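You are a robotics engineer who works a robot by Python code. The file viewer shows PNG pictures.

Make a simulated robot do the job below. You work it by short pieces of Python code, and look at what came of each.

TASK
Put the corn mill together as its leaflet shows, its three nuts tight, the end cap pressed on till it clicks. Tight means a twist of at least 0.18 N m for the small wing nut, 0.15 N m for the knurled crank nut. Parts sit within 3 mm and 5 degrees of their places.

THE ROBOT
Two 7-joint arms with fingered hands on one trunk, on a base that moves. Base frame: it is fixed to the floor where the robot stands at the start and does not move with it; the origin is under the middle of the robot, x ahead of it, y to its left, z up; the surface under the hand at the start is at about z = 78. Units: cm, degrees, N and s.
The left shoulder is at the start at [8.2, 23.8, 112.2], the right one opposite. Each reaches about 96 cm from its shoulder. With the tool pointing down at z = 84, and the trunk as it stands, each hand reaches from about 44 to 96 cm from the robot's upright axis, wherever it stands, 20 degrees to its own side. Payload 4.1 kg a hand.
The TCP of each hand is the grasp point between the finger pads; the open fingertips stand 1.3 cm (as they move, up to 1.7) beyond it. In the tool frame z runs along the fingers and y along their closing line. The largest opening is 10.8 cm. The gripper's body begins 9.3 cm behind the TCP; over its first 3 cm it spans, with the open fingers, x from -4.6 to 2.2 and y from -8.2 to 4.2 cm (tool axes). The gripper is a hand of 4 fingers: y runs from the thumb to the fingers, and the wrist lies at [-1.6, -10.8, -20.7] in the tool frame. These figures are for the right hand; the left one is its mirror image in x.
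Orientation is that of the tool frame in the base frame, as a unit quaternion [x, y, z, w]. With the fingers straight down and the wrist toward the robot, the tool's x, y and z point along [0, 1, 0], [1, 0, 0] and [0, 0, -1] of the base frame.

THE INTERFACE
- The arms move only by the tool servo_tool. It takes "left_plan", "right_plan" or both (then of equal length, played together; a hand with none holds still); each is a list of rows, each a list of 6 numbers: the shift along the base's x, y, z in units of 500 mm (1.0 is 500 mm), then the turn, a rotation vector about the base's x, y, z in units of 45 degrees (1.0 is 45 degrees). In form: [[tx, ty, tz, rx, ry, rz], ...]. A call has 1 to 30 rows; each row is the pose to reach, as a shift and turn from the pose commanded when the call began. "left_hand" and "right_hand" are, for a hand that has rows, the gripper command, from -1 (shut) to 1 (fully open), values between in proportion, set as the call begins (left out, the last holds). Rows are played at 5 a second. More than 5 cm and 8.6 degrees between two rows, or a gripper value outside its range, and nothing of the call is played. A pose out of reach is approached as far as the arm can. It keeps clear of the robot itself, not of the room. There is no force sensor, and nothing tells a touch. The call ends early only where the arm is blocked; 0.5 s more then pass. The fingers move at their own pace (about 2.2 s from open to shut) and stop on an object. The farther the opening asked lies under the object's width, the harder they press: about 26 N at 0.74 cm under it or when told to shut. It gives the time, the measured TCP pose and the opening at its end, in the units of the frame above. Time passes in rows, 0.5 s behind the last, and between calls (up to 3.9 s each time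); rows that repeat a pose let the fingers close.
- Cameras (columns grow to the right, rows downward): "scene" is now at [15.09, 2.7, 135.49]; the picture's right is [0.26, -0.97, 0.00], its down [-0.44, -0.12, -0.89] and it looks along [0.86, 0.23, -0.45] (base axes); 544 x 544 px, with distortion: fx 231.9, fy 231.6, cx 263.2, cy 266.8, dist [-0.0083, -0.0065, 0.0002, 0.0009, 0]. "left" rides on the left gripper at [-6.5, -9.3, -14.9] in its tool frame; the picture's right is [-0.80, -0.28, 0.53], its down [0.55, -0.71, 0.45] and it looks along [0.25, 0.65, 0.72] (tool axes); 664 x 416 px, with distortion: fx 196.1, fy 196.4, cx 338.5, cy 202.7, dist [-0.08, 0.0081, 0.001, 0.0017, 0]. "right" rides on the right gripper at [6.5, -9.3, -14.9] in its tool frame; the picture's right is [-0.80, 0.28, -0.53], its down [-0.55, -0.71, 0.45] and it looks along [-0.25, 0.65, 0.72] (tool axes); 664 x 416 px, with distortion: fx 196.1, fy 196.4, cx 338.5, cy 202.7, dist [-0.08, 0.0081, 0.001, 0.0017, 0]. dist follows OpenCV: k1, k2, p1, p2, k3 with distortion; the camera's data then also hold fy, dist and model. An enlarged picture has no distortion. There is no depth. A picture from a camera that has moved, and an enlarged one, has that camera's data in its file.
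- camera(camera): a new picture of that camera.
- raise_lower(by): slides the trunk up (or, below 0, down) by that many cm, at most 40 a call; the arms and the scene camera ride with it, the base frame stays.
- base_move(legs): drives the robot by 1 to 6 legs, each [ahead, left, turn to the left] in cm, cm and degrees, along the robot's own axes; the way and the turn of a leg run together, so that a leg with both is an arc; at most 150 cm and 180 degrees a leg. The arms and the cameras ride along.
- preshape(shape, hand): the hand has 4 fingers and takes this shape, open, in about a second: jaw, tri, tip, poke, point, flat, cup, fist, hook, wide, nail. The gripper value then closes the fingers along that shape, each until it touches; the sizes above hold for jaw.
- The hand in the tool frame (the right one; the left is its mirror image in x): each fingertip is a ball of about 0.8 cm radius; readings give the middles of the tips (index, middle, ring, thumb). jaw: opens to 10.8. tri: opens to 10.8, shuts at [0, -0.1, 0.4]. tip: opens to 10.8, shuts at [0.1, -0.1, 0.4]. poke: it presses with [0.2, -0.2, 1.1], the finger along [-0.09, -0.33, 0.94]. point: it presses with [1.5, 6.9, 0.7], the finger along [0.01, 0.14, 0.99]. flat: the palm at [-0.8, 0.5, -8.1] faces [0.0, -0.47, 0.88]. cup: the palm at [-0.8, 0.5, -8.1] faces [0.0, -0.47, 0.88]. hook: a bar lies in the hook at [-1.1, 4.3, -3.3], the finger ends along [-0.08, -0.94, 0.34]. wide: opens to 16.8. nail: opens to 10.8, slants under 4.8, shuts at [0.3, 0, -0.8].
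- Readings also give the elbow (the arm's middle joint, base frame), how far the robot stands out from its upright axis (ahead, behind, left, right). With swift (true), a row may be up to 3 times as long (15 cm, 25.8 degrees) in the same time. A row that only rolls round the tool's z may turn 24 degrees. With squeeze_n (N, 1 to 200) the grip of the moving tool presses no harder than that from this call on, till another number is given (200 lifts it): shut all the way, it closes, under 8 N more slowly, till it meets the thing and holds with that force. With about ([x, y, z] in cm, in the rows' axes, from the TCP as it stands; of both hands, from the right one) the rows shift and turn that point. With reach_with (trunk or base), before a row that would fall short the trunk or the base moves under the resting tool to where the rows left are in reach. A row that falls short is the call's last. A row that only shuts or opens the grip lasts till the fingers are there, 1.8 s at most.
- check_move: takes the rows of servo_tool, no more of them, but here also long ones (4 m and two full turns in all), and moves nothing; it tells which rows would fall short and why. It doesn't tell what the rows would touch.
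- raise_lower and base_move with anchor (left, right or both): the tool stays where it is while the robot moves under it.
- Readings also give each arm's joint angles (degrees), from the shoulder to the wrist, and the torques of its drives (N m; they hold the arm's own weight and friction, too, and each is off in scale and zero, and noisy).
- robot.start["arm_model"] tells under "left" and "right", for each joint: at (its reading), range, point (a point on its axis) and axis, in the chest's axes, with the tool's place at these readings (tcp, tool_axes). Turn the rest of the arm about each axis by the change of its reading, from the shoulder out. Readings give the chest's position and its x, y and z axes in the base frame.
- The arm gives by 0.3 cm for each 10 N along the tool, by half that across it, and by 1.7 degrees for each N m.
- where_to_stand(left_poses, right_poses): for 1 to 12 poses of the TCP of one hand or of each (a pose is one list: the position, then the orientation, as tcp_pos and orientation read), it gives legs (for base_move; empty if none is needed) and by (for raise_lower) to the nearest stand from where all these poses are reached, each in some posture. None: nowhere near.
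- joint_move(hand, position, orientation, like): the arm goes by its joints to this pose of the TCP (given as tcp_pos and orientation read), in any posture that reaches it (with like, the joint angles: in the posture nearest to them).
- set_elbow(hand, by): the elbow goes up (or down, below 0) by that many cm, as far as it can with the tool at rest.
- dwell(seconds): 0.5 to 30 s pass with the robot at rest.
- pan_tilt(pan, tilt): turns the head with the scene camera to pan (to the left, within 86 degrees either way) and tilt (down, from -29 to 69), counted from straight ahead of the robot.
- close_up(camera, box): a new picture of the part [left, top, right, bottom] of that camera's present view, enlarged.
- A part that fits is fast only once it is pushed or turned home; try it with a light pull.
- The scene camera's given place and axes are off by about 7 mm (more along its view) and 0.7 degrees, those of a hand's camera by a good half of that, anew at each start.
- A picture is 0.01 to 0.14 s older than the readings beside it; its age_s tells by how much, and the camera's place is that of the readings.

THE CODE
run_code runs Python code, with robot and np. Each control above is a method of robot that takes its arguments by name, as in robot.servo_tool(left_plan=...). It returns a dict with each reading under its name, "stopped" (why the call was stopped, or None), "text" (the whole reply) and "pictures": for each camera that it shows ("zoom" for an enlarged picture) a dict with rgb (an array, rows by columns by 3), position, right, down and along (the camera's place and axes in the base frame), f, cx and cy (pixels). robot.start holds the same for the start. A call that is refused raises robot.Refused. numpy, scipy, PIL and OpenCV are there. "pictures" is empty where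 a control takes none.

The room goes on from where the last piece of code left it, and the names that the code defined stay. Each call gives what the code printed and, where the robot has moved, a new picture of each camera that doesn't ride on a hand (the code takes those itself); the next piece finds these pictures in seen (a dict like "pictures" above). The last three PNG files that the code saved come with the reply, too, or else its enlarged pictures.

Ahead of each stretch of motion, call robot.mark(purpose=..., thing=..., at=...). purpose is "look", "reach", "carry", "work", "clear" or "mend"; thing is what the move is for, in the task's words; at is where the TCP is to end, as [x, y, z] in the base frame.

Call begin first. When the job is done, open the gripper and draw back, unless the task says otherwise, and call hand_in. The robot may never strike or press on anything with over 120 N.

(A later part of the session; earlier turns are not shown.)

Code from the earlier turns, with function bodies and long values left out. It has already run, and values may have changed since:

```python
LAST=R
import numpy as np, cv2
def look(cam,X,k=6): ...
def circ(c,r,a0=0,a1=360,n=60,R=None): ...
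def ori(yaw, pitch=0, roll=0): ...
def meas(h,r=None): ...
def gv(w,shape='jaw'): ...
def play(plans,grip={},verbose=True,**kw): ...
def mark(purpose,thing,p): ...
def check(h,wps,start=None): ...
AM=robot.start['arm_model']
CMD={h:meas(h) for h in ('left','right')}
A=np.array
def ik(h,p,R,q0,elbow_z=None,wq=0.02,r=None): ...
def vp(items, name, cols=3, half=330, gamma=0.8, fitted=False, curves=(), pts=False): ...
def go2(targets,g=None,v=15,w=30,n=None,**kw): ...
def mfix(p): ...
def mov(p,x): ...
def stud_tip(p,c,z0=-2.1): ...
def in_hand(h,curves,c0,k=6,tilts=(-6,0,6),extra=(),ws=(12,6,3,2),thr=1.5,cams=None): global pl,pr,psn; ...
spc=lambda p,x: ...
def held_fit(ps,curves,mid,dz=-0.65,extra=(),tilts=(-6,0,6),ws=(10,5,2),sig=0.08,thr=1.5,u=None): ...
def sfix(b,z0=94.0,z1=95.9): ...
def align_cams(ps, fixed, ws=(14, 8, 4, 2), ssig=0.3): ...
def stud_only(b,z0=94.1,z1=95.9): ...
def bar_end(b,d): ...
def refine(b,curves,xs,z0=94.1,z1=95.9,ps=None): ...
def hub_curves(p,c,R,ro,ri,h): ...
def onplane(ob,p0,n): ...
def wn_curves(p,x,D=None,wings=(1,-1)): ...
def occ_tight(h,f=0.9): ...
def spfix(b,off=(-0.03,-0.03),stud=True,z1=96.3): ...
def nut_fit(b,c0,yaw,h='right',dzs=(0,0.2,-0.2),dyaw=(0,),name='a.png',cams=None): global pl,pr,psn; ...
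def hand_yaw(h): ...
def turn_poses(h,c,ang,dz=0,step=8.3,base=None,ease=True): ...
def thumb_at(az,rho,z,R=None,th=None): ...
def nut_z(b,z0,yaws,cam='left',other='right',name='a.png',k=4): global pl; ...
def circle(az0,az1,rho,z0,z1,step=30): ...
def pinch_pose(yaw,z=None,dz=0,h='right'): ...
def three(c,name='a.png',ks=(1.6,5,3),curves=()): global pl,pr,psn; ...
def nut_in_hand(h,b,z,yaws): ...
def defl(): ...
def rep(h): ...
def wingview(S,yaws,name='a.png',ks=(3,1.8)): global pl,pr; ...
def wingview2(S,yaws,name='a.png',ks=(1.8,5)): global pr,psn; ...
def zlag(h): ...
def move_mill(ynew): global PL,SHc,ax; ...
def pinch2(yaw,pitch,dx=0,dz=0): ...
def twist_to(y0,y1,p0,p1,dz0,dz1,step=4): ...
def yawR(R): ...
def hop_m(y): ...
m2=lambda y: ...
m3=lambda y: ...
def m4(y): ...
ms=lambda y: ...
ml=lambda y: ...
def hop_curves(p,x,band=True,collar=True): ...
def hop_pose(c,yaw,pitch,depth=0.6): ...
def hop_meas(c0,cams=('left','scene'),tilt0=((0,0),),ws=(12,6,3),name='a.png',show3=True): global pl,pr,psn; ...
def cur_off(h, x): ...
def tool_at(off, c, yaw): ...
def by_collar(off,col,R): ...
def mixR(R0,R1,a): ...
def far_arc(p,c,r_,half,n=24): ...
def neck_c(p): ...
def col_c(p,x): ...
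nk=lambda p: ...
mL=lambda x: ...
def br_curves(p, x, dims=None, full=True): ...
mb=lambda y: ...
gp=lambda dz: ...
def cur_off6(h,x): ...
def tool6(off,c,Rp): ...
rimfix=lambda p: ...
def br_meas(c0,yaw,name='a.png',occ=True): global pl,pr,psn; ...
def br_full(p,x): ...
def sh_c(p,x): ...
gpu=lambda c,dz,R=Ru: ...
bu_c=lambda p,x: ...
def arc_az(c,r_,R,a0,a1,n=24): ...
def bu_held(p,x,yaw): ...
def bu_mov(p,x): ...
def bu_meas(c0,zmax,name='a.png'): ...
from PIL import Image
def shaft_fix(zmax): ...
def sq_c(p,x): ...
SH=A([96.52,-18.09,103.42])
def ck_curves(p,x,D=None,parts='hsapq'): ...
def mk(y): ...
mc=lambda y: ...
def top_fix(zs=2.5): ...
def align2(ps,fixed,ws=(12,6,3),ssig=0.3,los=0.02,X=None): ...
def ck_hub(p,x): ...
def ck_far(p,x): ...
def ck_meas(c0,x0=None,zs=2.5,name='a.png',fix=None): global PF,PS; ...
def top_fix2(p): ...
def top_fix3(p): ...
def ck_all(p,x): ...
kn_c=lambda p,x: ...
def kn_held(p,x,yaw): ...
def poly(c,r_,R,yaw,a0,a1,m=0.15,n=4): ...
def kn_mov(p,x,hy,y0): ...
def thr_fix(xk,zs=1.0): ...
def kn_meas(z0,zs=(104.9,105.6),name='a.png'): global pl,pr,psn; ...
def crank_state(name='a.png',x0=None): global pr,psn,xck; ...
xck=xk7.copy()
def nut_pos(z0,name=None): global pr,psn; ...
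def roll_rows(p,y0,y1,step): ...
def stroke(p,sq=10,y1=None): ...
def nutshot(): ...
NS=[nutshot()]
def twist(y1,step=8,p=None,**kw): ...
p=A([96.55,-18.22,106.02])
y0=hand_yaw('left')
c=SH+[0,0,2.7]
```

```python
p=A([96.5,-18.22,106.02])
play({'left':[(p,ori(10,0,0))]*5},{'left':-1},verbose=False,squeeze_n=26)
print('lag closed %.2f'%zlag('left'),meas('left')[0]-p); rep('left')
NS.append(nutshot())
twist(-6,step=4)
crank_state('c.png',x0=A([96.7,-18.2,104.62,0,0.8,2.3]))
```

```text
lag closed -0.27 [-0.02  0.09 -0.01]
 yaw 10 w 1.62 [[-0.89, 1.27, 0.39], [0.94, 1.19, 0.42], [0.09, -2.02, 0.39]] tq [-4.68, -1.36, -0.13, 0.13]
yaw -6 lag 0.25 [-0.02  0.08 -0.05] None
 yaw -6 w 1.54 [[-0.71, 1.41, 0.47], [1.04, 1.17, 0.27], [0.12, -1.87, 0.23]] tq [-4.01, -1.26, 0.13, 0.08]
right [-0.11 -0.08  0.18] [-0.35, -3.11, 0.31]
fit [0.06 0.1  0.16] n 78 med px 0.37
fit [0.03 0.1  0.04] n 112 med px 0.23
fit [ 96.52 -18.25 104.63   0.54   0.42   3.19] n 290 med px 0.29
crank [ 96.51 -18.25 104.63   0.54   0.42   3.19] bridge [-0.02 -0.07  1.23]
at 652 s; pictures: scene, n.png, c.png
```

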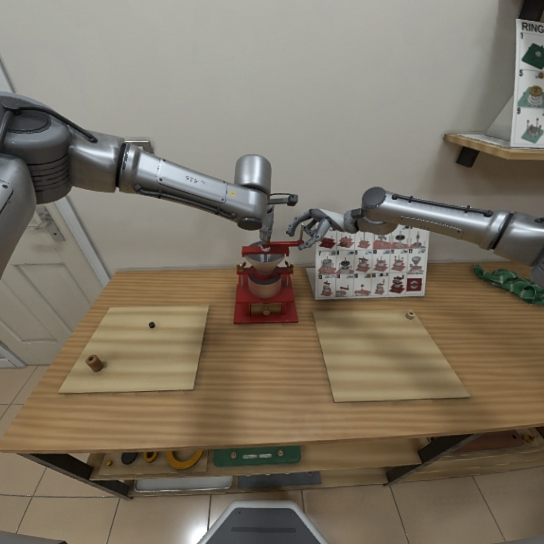

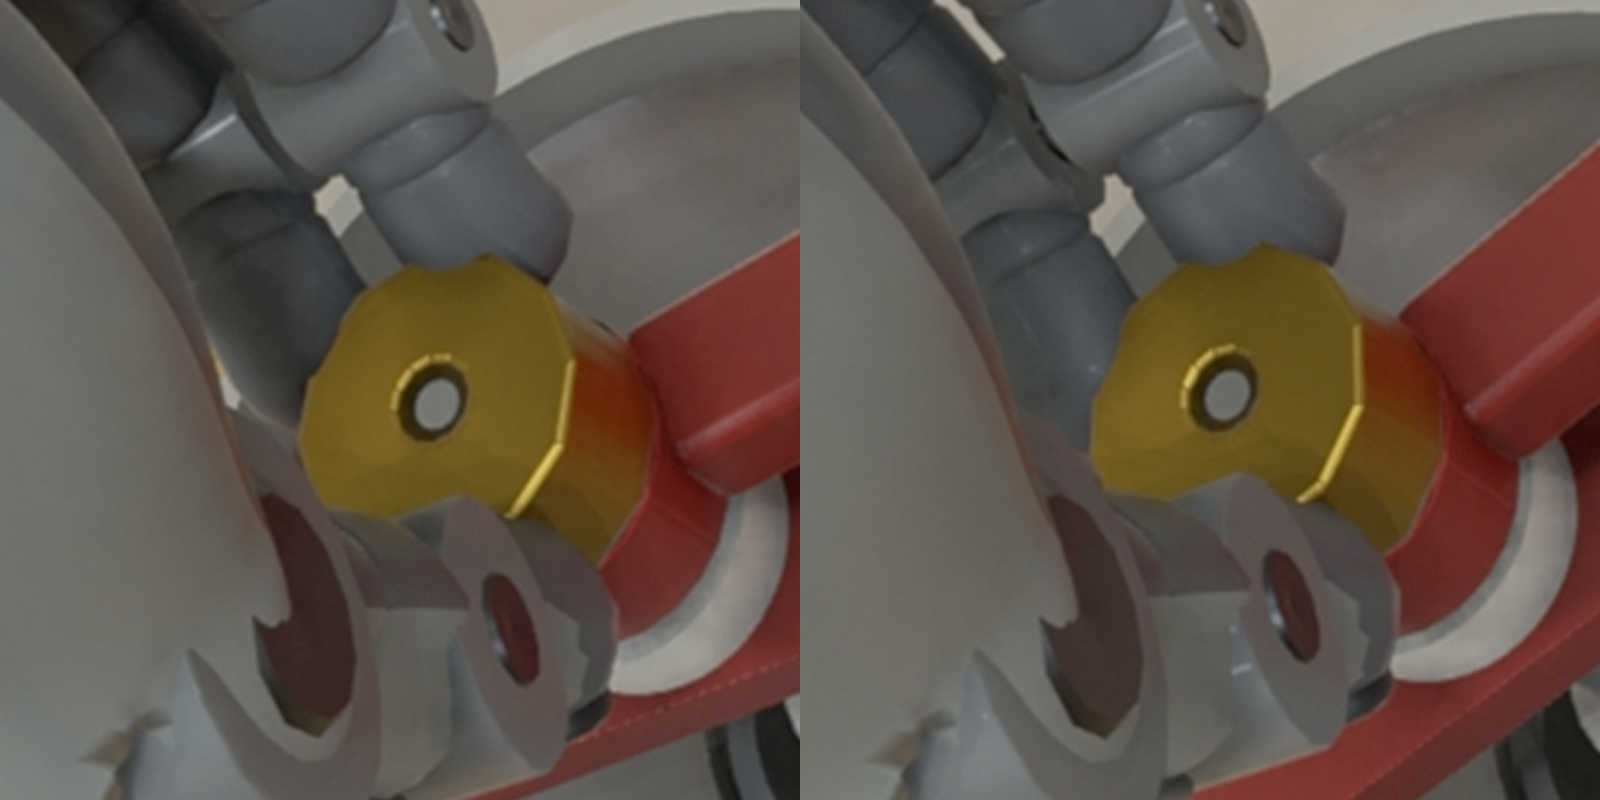

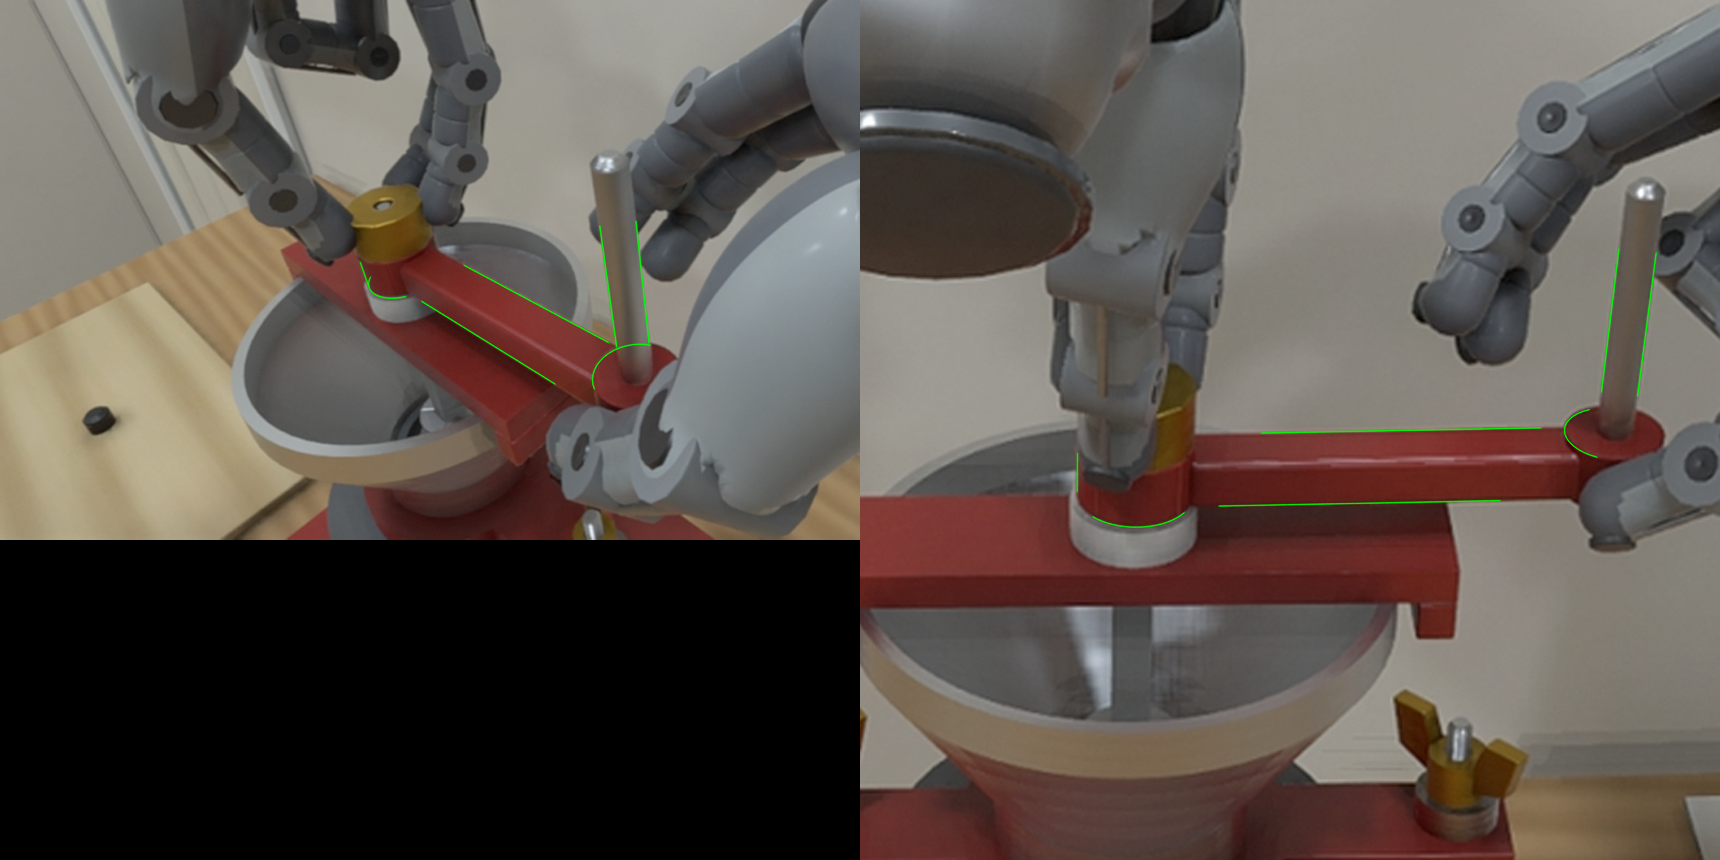

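```python
twist(-20,step=4)
crank_state('c.png',x0=xck)
```

```text
yaw -20 lag 0.51 [ 0.03  0.11 -0.05] None
 yaw -20 w 1.45 [[-0.85, 1.53, 0.38], [1.06, 0.97, 0.25], [0.11, -1.85, 0.19]] tq [-2.9, -0.86, 0.83, -0.02]
right [-0.13 -0.09  0.16] [-0.35, -3.11, 0.31]
fit [0.07 0.1  0.16] n 80 med px 0.36
fit [0.02 0.1  0.03] n 111 med px 0.22
fit [ 96.45 -18.36 104.61   0.75   0.2    2.68] n 284 med px 0.31
crank [ 96.45 -18.36 104.61   0.75   0.2    2.68] bridge [-0.03 -0.07  1.24]
at 654 s; pictures: scene, n.png, c.png
```

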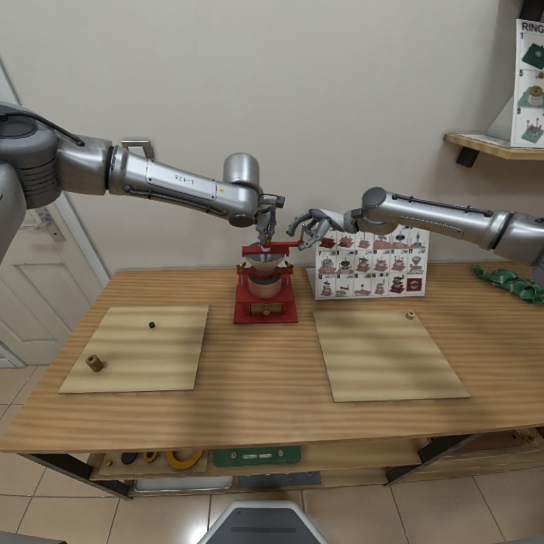

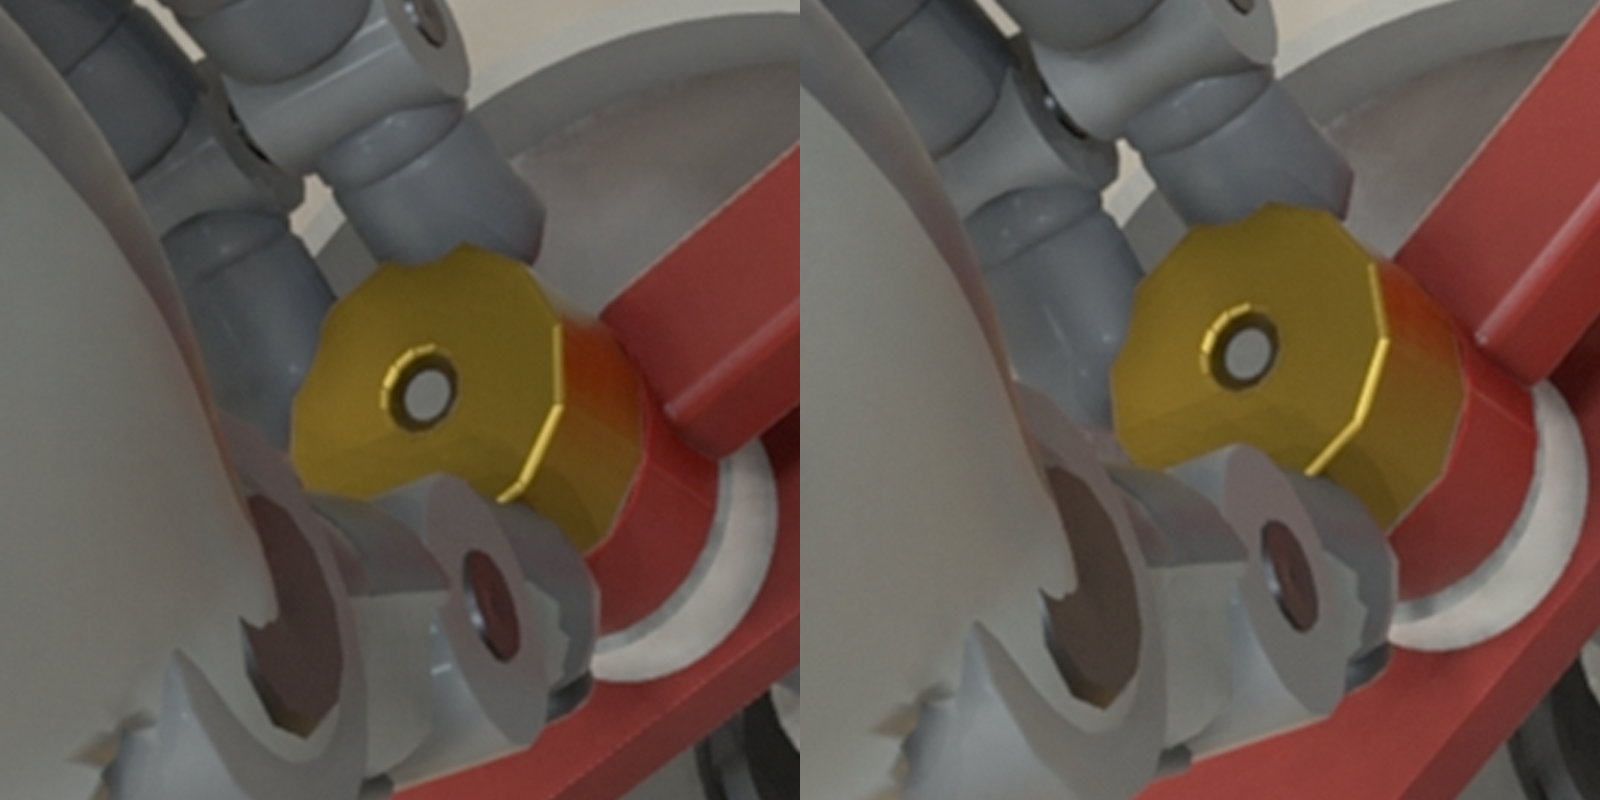

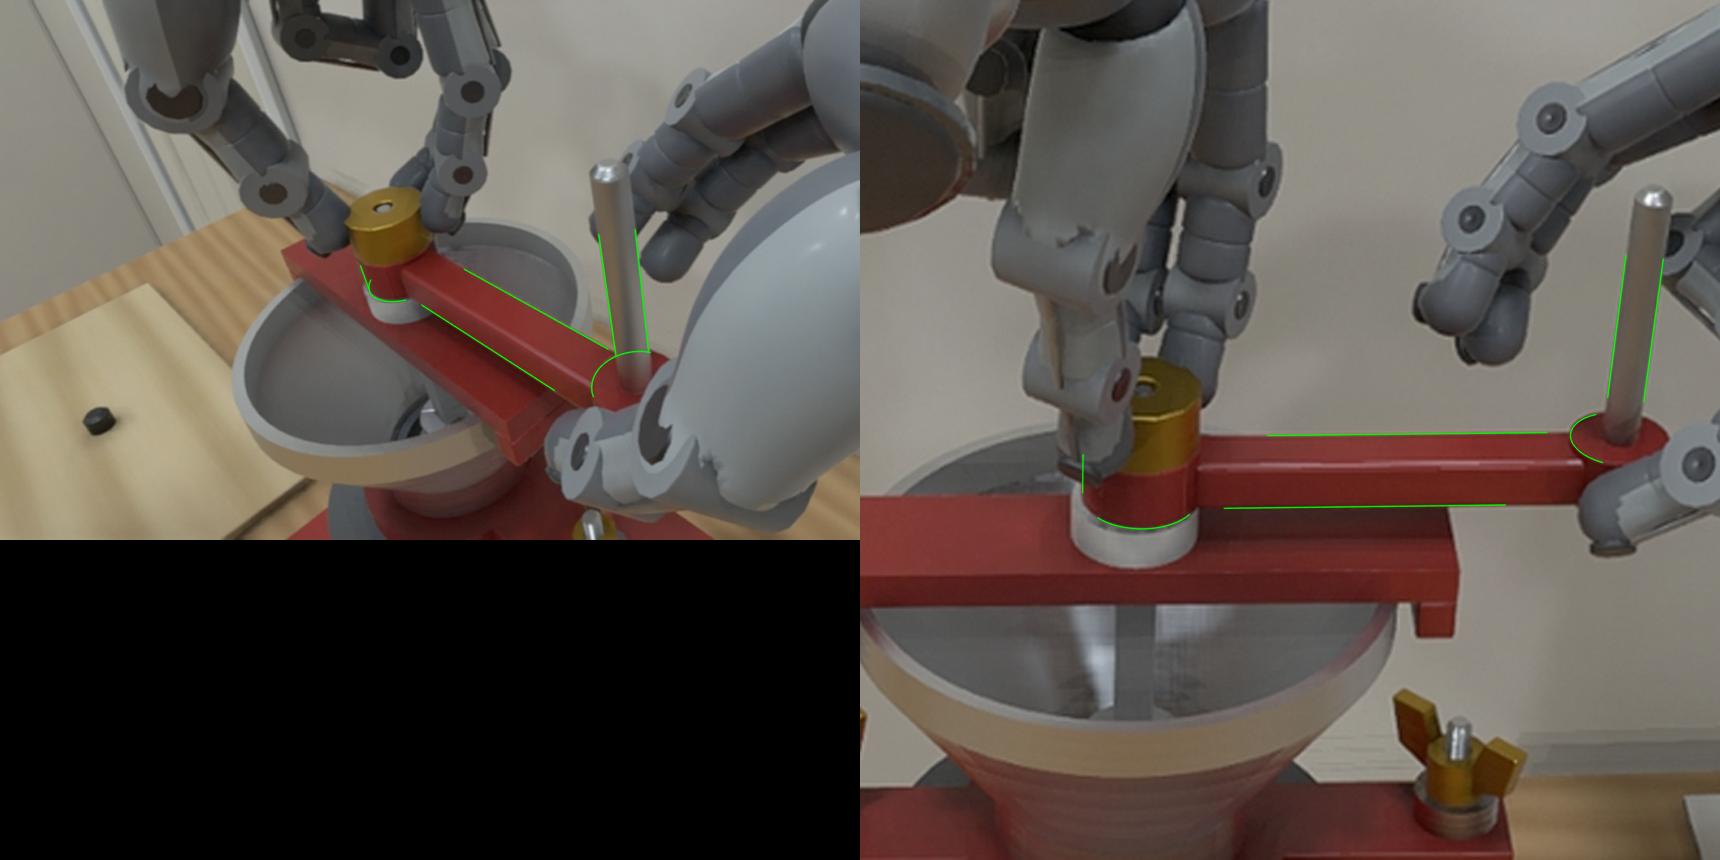

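```python
twist(-30,step=4)
crank_state('c.png',x0=xck)
```

```text
yaw -30 lag 0.70 [ 0.01  0.17 -0.13] None
 yaw -30 w 1.46 [[-1.06, 1.44, 0.45], [1.07, 0.93, 0.35], [0.11, -1.85, 0.19]] tq [-2.96, -0.88, 0.61, -0.16]
right [ 0.05 -0.1   0.14] [-0.24, -3.05, 0.36]
fit [0.01 0.06 0.07] n 81 med px 0.32
fit [0.03 0.11 0.04] n 111 med px 0.21
fit [ 96.45 -18.32 104.61   0.52   0.24   3.03] n 286 med px 0.34
crank [ 96.45 -18.32 104.61   0.52   0.24   3.03] bridge [-0.02 -0.07  1.24]
at 655 s; pictures: scene, n.png, c.png
```

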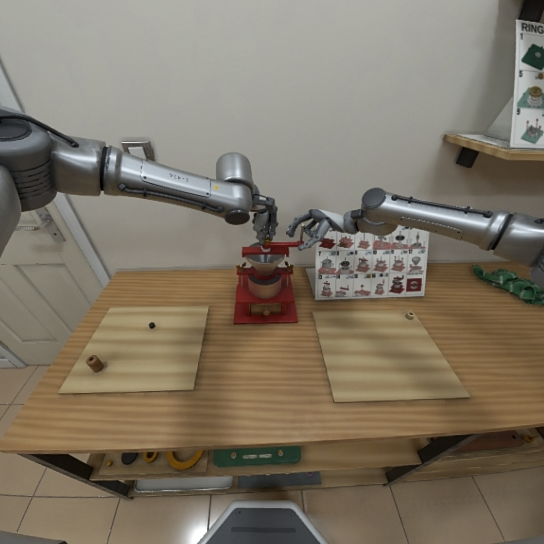

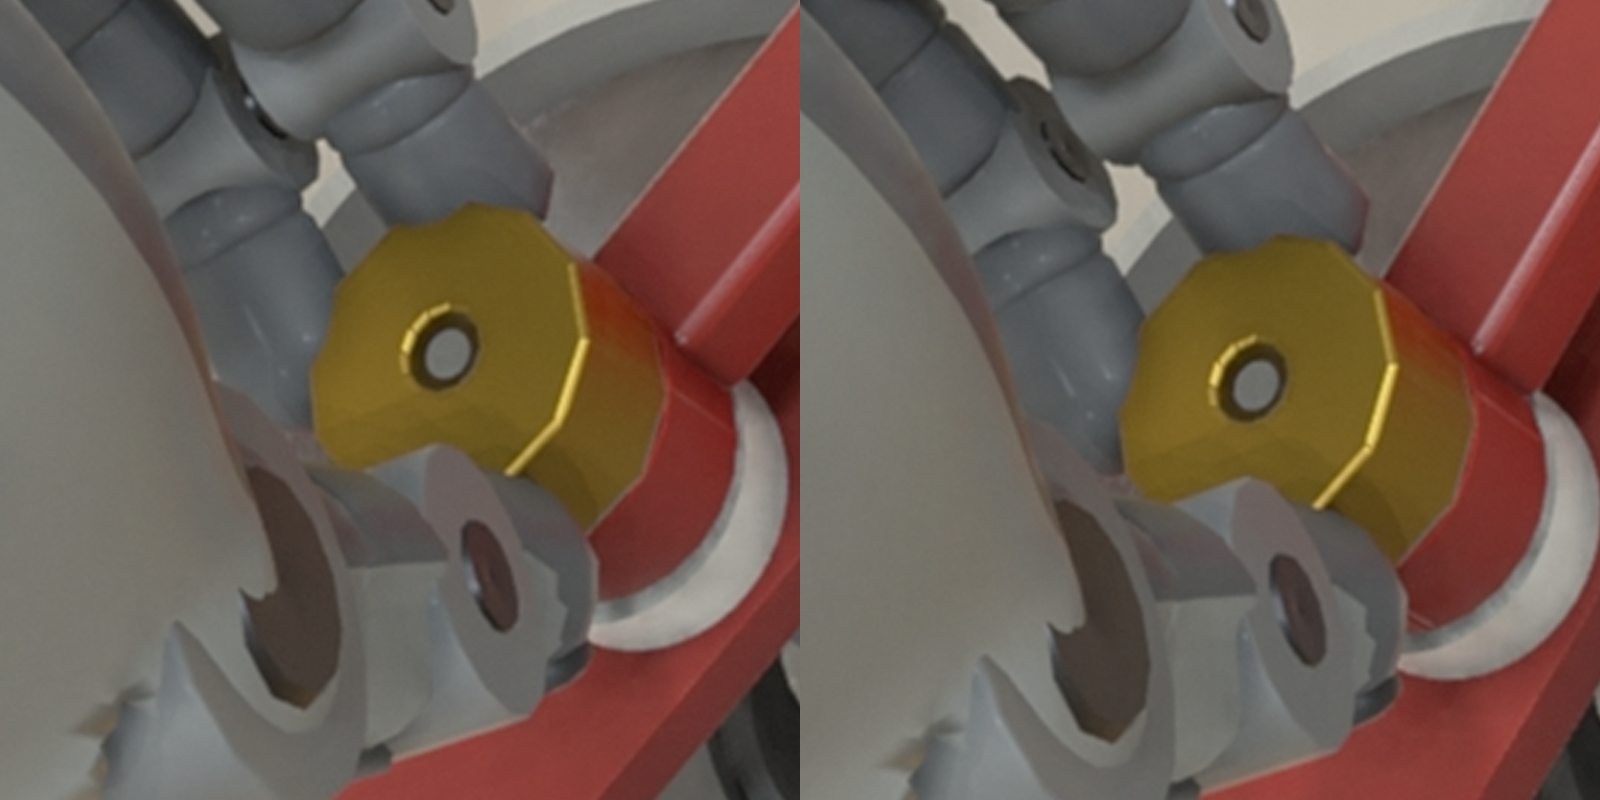

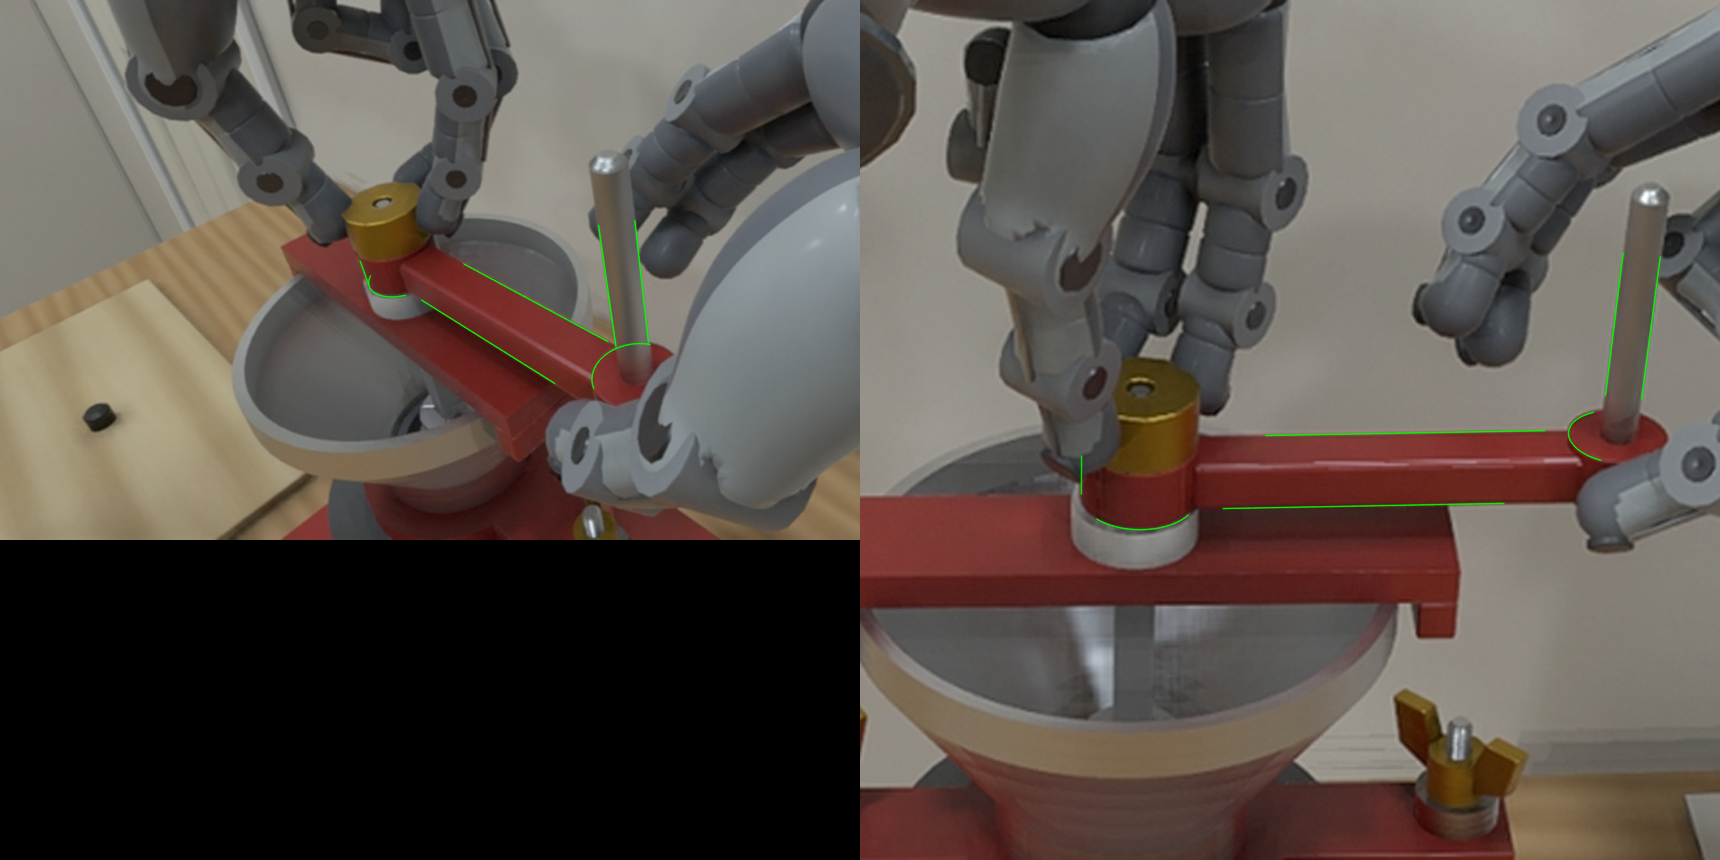

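```python
import inspect
G0=A([70.49,29.18,83.75]); C0=A([85.0,19.28,80.0])
p1=look('scene',G0-[0,0,2.4],6); p2=look('scene',C0-[0,0,0.5],6); p3=look('right',C0-[0,0,0.5],6)
vp([(p1,G0-[0,0,2.4],7),(p2,C0-[0,0,0.5],14),(p3,C0-[0,0,0.5],14)],'g.png',half=300,curves=[circ(G0,1.3),circ(C0,0.9)])
```

```text
at 655 s; pictures: g.png
```

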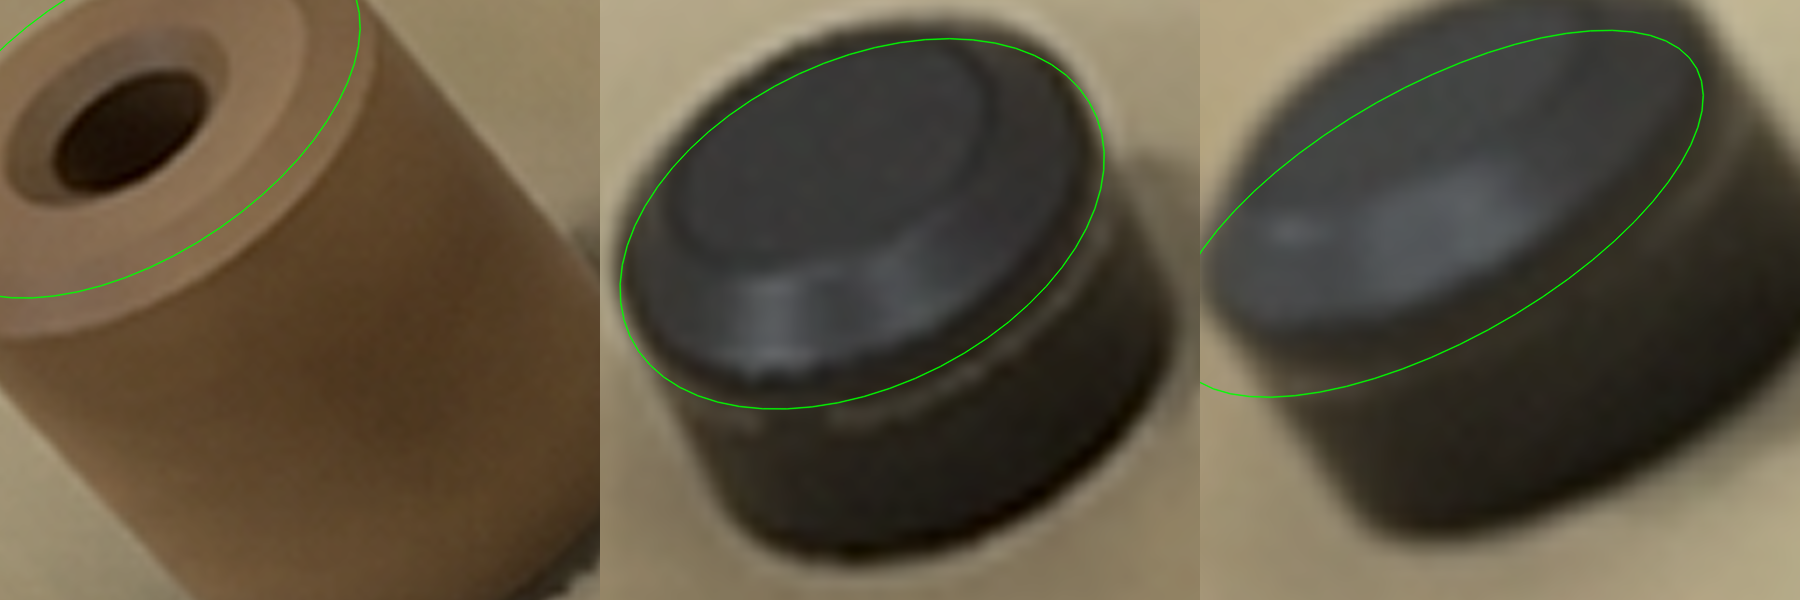

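```python
vp([(p1,G0-[0,0,2.4],3),(p2,C0-[0,0,0.5],8),(p3,C0-[0,0,0.5],6)],'g.png',half=300,curves=[circ(G0,1.3),circ(C0,0.9)])
r=robot.close_up(camera='scene',box=[335,262,435,305]); im=r['pictures']['zoom']['rgb']; print(im.shape)
r=robot.close_up(camera='scene',box=[352,266,428,302]); im=r['pictures']['zoom']['rgb']
Image.fromarray(im).resize((im.shape[1]*3,im.shape[0]*3),Image.LANCZOS).save('lf.png')
```

```text
(544, 544, 3)
at 655 s; pictures: g.png, lf.png
```

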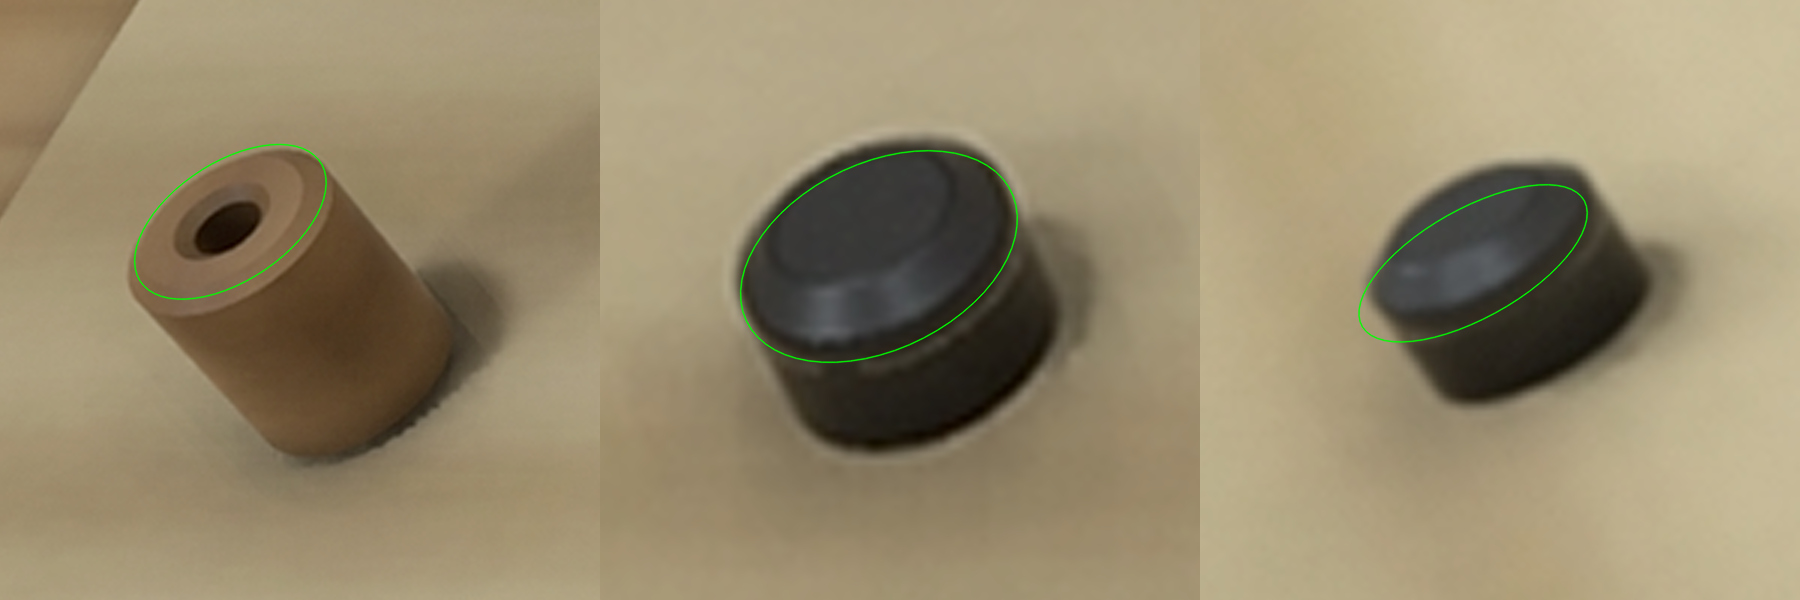

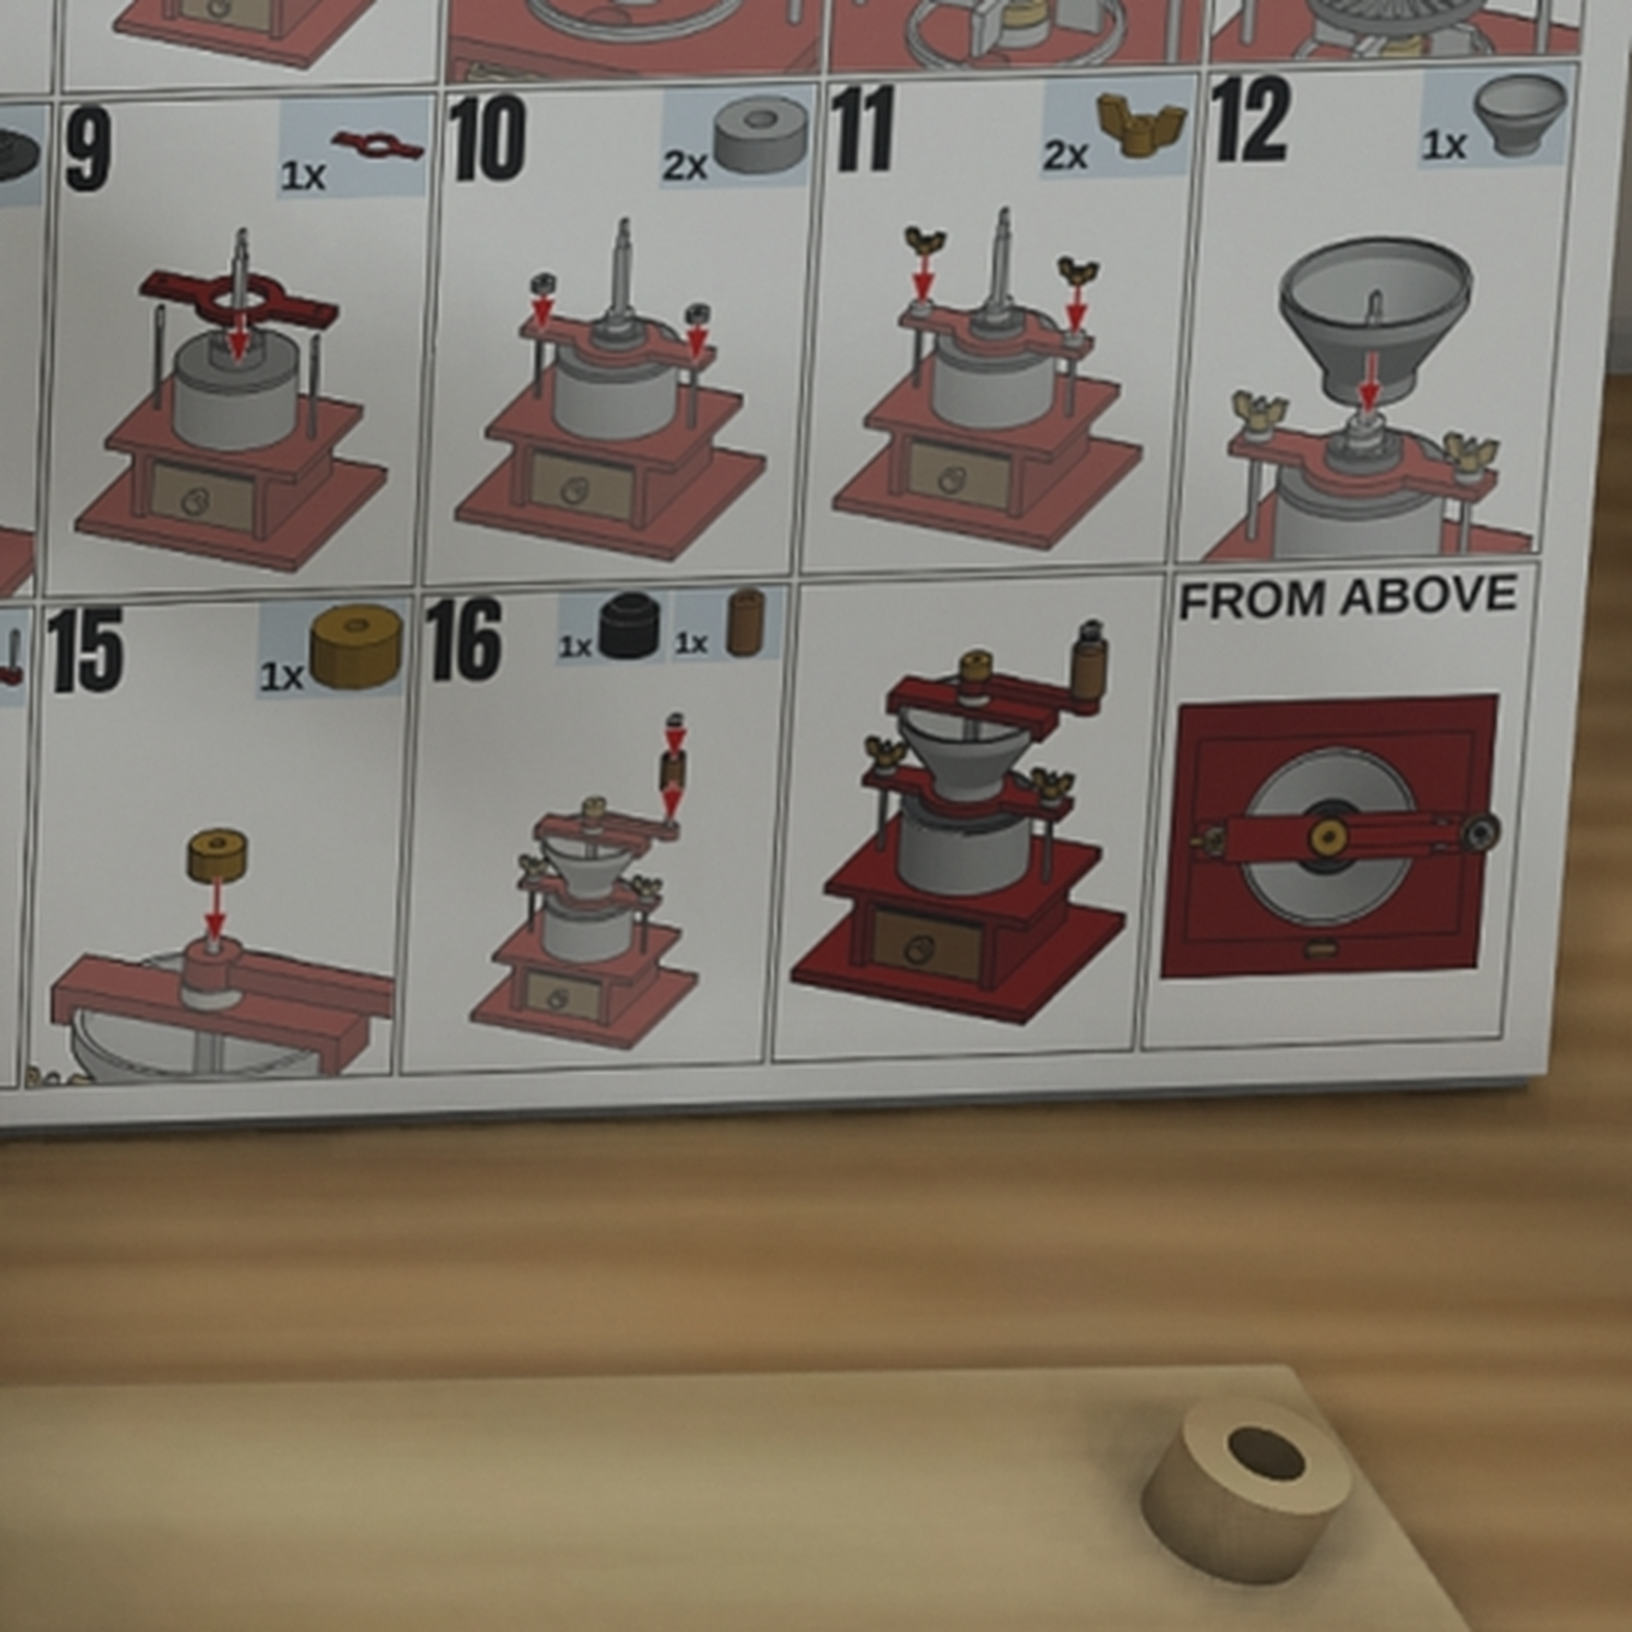

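```python
def Rsq(az,pitch=0):
    a=np.radians(az); z=A([np.cos(a),np.sin(a),0]); y=A([0,0,1.]); x=np.cross(y,z); R=np.c_[x,y,z]
    from scipy.spatial.transform import Rotation as Ro
    return Ro.from_rotvec(x*np.radians(pitch)).as_matrix()@R
PIN=A([97.0,-28.65,107.5])
pr0,Rr0=CMD['right']
for az in (40,50,60,70):
    R=Rsq(az); pre=PIN-R[:,2]*10
    wps=[(pr0+[-0.2,-2.5,0.3],Rr0),(pr0+[-0.8,-6.5,1.2],Rr0),(pre,R),(PIN,R)]
    print(az,check('right',wps))
    print(ik('right',pre,R,LAST['right_joint angles']),ik('right',PIN,R,LAST['right_joint angles']))
print(AM['right']['range'],LAST['right_joint angles'],LAST['right_elbow'])
pl0,Rl0=CMD['left']
print(check('left',[(pl0+[0,0,4.5],Rl0),(A([88,0,110]),ori(-10)),(G0+[0,0,5],ori(10)),(G0-[0,0,0.6],ori(10)),(G0+[0,0,12],ori(10)),(A([90,-10,118]),ori(0)),(A([97,-28.65,117]),ori(-10)),(A([97,-28.65,109]),ori(-10))]))
```

```text
6 rows: every row is in reach
right fingertips at the last pose, as now bent (base frame): [[100.2, 9.9, 110.7], [101.7, 8.9, 110.6], [100.2, 2.4, 106.7], [101.0, 9.2, 104.6]]
40 {'stopped': None, 'text': 'every row is in reach\nright fingertips at the last pose, as now bent (base frame): [[100.2, 9.9, 110.7], [101.7, 8.9, 110.6], [100.2, 2.4, 106.7], [101.0, 9.2, 104.6]]', 'every row is in reach': '', 'right fingertips at the last pose, as now bent (base frame)': [[100.2, 9.9, 110.7], [101.7, 8.9, 110.6], [100.2, 2.4, 106.7], [101.0, 9.2, 104.6]], 'pictures': {}}
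(array([ 40.06,  62.08, -64.9 , 113.91,  82.21,  53.93, -23.94]), np.float64(0.0006368057111257047), np.float64(0.0018278386346776102), array([ 51.05, -72.08, 107.98])) (array([ 49.01,  49.85, -67.09,  99.84,  84.25,  51.09, -23.43]), np.float64(0.0004943945444300438), np.float64(0.002068297722495178), array([ 57.85, -65.48, 106.39]))
6 rows: every row is in reach
right fingertips at the last pose, as now bent (base frame): [[100.0, 9.8, 110.7], [101.7, 9.1, 110.6], [101.4, 2.5, 106.7], [101.0, 9.2, 104.6]]
50 {'stopped': None, 'text': 'every row is in reach\nright fingertips at the last pose, as now bent (base frame): [[100.0, 9.8, 110.7], [101.7, 9.1, 110.6], [101.4, 2.5, 106.7], [101.0, 9.2, 104.6]]', 'every row is in reach': '', 'right fingertips at the last pose, as now bent (base frame)': [[100.0, 9.8, 110.7], [101.7, 9.1, 110.6], [101.4, 2.5, 106.7], [101.0, 9.2, 104.6]], 'pictures': {}}
(array([ 47.93,  63.4 , -75.15, 104.34,  71.99,  60.1 ,  -4.14]), np.float64(0.0006521057701671752), np.float64(0.002314962991790536), array([ 53.34, -71.7 , 111.02])) (array([ 55.06,  50.89, -76.47,  92.97,  75.42,  56.74,  -5.54]), np.float64(0.000610204609916136), np.float64(0.0026390249078223973), array([ 59.61, -65.12, 109.22]))
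6 rows: every row is in reach
right fingertips at the last pose, as now bent (base frame): [[99.9, 9.6, 110.7], [101.7, 9.3, 110.6], [102.5, 2.7, 106.7], [101.0, 9.3, 104.6]]
60 {'stopped': None, 'text': 'every row is in reach\nright fingertips at the last pose, as now bent (base frame): [[99.9, 9.6, 110.7], [101.7, 9.3, 110.6], [102.5, 2.7, 106.7], [101.0, 9.3, 104.6]]', 'every row is in reach': '', 'right fingertips at the last pose, as now bent (base frame)': [[99.9, 9.6, 110.7], [101.7, 9.3, 110.6], [102.5, 2.7, 106.7], [101.0, 9.3, 104.6]], 'pictures': {}}
(array([ 55.54,  61.49, -84.92,  92.27,  64.19,  68.9 ,  13.13]), np.float64(0.0007329619794633536), np.float64(0.002851409253135974), array([ 56.24, -70.03, 112.94])) (array([ 60.96,  49.72, -85.75,  84.17,  68.49,  64.89,  10.34]), np.float64(0.0007889522614567151), np.float64(0.003200196468304073), array([ 61.62, -63.66, 111.4 ]))
6 rows: every row is in reach
right fingertips at the last pose, as now bent (base frame): [[99.8, 9.5, 110.7], [101.6, 9.4, 110.6], [103.6, 3.1, 106.7], [100.9, 9.3, 104.6]]
70 {'stopped': None, 'text': 'every row is in reach\nright fingertips at the last pose, as now bent (base frame): [[99.8, 9.5, 110.7], [101.6, 9.4, 110.6], [103.6, 3.1, 106.7], [100.9, 9.3, 104.6]]', 'every row is in reach': '', 'right fingertips at the last pose, as now bent (base frame)': [[99.8, 9.5, 110.7], [101.6, 9.4, 110.6], [103.6, 3.1, 106.7], [100.9, 9.3, 104.6]], 'pictures': {}}
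(array([ 33.77,  34.  ,  -3.47,  69.81, 158.71, -64.96, -91.62]), np.float64(0.0006912315461987757), np.float64(0.002687971840137333), array([ 54.12, -60.8 ,  96.69])) (array([ 65.88,  46.31, -94.13,  73.34,  63.88,  74.78,  24.28]), np.float64(0.001057372262069209), np.float64(0.003800450386931725), array([ 63.73, -61.13, 112.66]))
[[-66.0, 170.0], [-23.0, 147.0], [-147.0, 147.0], [2.0, 144.0], [-164.0, 164.0], [-115.0, 115.0], [-172.0, 172.0]] [77.3, 57.6, -74.5, 86.4, 137.1, -24.9, -1.8] [81.46, -37.21, 123.56]
8 rows: every row is in reach
left fingertips at the last pose, as now bent (base frame): [[102.3, 8.5, 108.6], [101.3, 10.4, 108.7], [99.6, 11.7, 116.1], [98.9, 8.9, 108.8]]
{'stopped': None, 'text': 'every row is in reach\nleft fingertips at the last pose, as now bent (base frame): [[102.3, 8.5, 108.6], [101.3, 10.4, 108.7], [99.6, 11.7, 116.1], [98.9, 8.9, 108.8]]', 'every row is in reach': '', 'left fingertips at the last pose, as now bent (base frame)': [[102.3, 8.5, 108.6], [101.3, 10.4, 108.7], [99.6, 11.7, 116.1], [98.9, 8.9, 108.8]], 'pictures': {}}
at 655 s; pictures: scene
```

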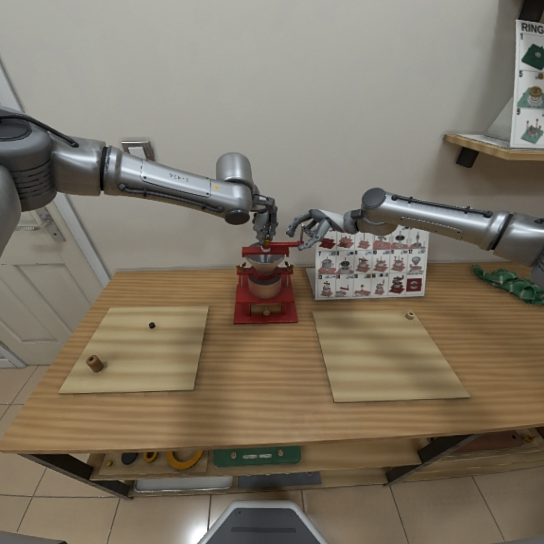

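```python
pl0,Rl0=CMD['left']; pr0,Rr0=CMD['right']
mark('clear','knurled crank nut',pl0+[0,0,4])
play({'left':[(pl0,Rl0)]*3},{'left':gv(4.6,'tri')},verbose=False,squeeze_n=200)
print(LAST['left_width'],LAST['stopped'])
RSQ=Rsq(55); RP3=(PIN-RSQ[:,2]*10,RSQ)
go2({'left':[(pl0+[0,0,2.0],Rl0),(pl0+[-0.8,1.0,4.5],ori(-27))],'right':[(pr0+[-0.3,-2.5,0.3],Rr0),(pr0+[-0.8,-6.5,1.2],Rr0)]},v=9)
mark('reach','wooden grip',G0+[0,0,4])
go2({'left':[(A([89,-2,110]),ori(-12)),(A([74,23,97]),ori(5)),(G0+[0,0,4],ori(8))],'right':[RP3]},{'right':1},v=22,w=35)
pl=look('left',G0-[0,0,1.5],4); psn=look('scene',G0-[0,0,1.5],6)
vp([(pl,G0-[0,0,1.5],2),(psn,G0-[0,0,0.5],2.5)],'g.png',half=400,curves=[circ(G0,1.3),circ(G0,0.62)])
```

```text
4.62 None
left t658.7 tcp [ 95.68 -17.07 110.63] err [-0.02  0.15  0.11] rot err [ 0.23 -0.28  0.29] w 4.63 q [109.0, 44.6, -101.1, 98.2, 78.9, -45.1, 59.5] stopped None
right t658.7 tcp [ 96.85 -34.01 106.14] err [-0.05 -0.01  0.03] rot err [ 0.4  -0.05  0.07] w 4.5 q [73.2, 63.2, -68.7, 85.1, 140.6, -32.5, -7.3] stopped None
left t662.7 tcp [70.54 29.29 87.77] err [0.05 0.11 0.02] rot err [ 0.07 -0.09 -0.01] w 4.63 q [70.8, 102.9, -119.3, 128.2, 7.1, -33.1, 103.5] stopped None
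right t662.7 tcp [ 91.31 -36.94 107.56] err [ 0.05 -0.1   0.06] rot err [0.01 0.18 0.25] w 10.47 q [21.2, 25.0, 7.2, 94.0, 141.1, -46.4, -86.4] stopped None
at 663 s; pictures: scene, g.png
```

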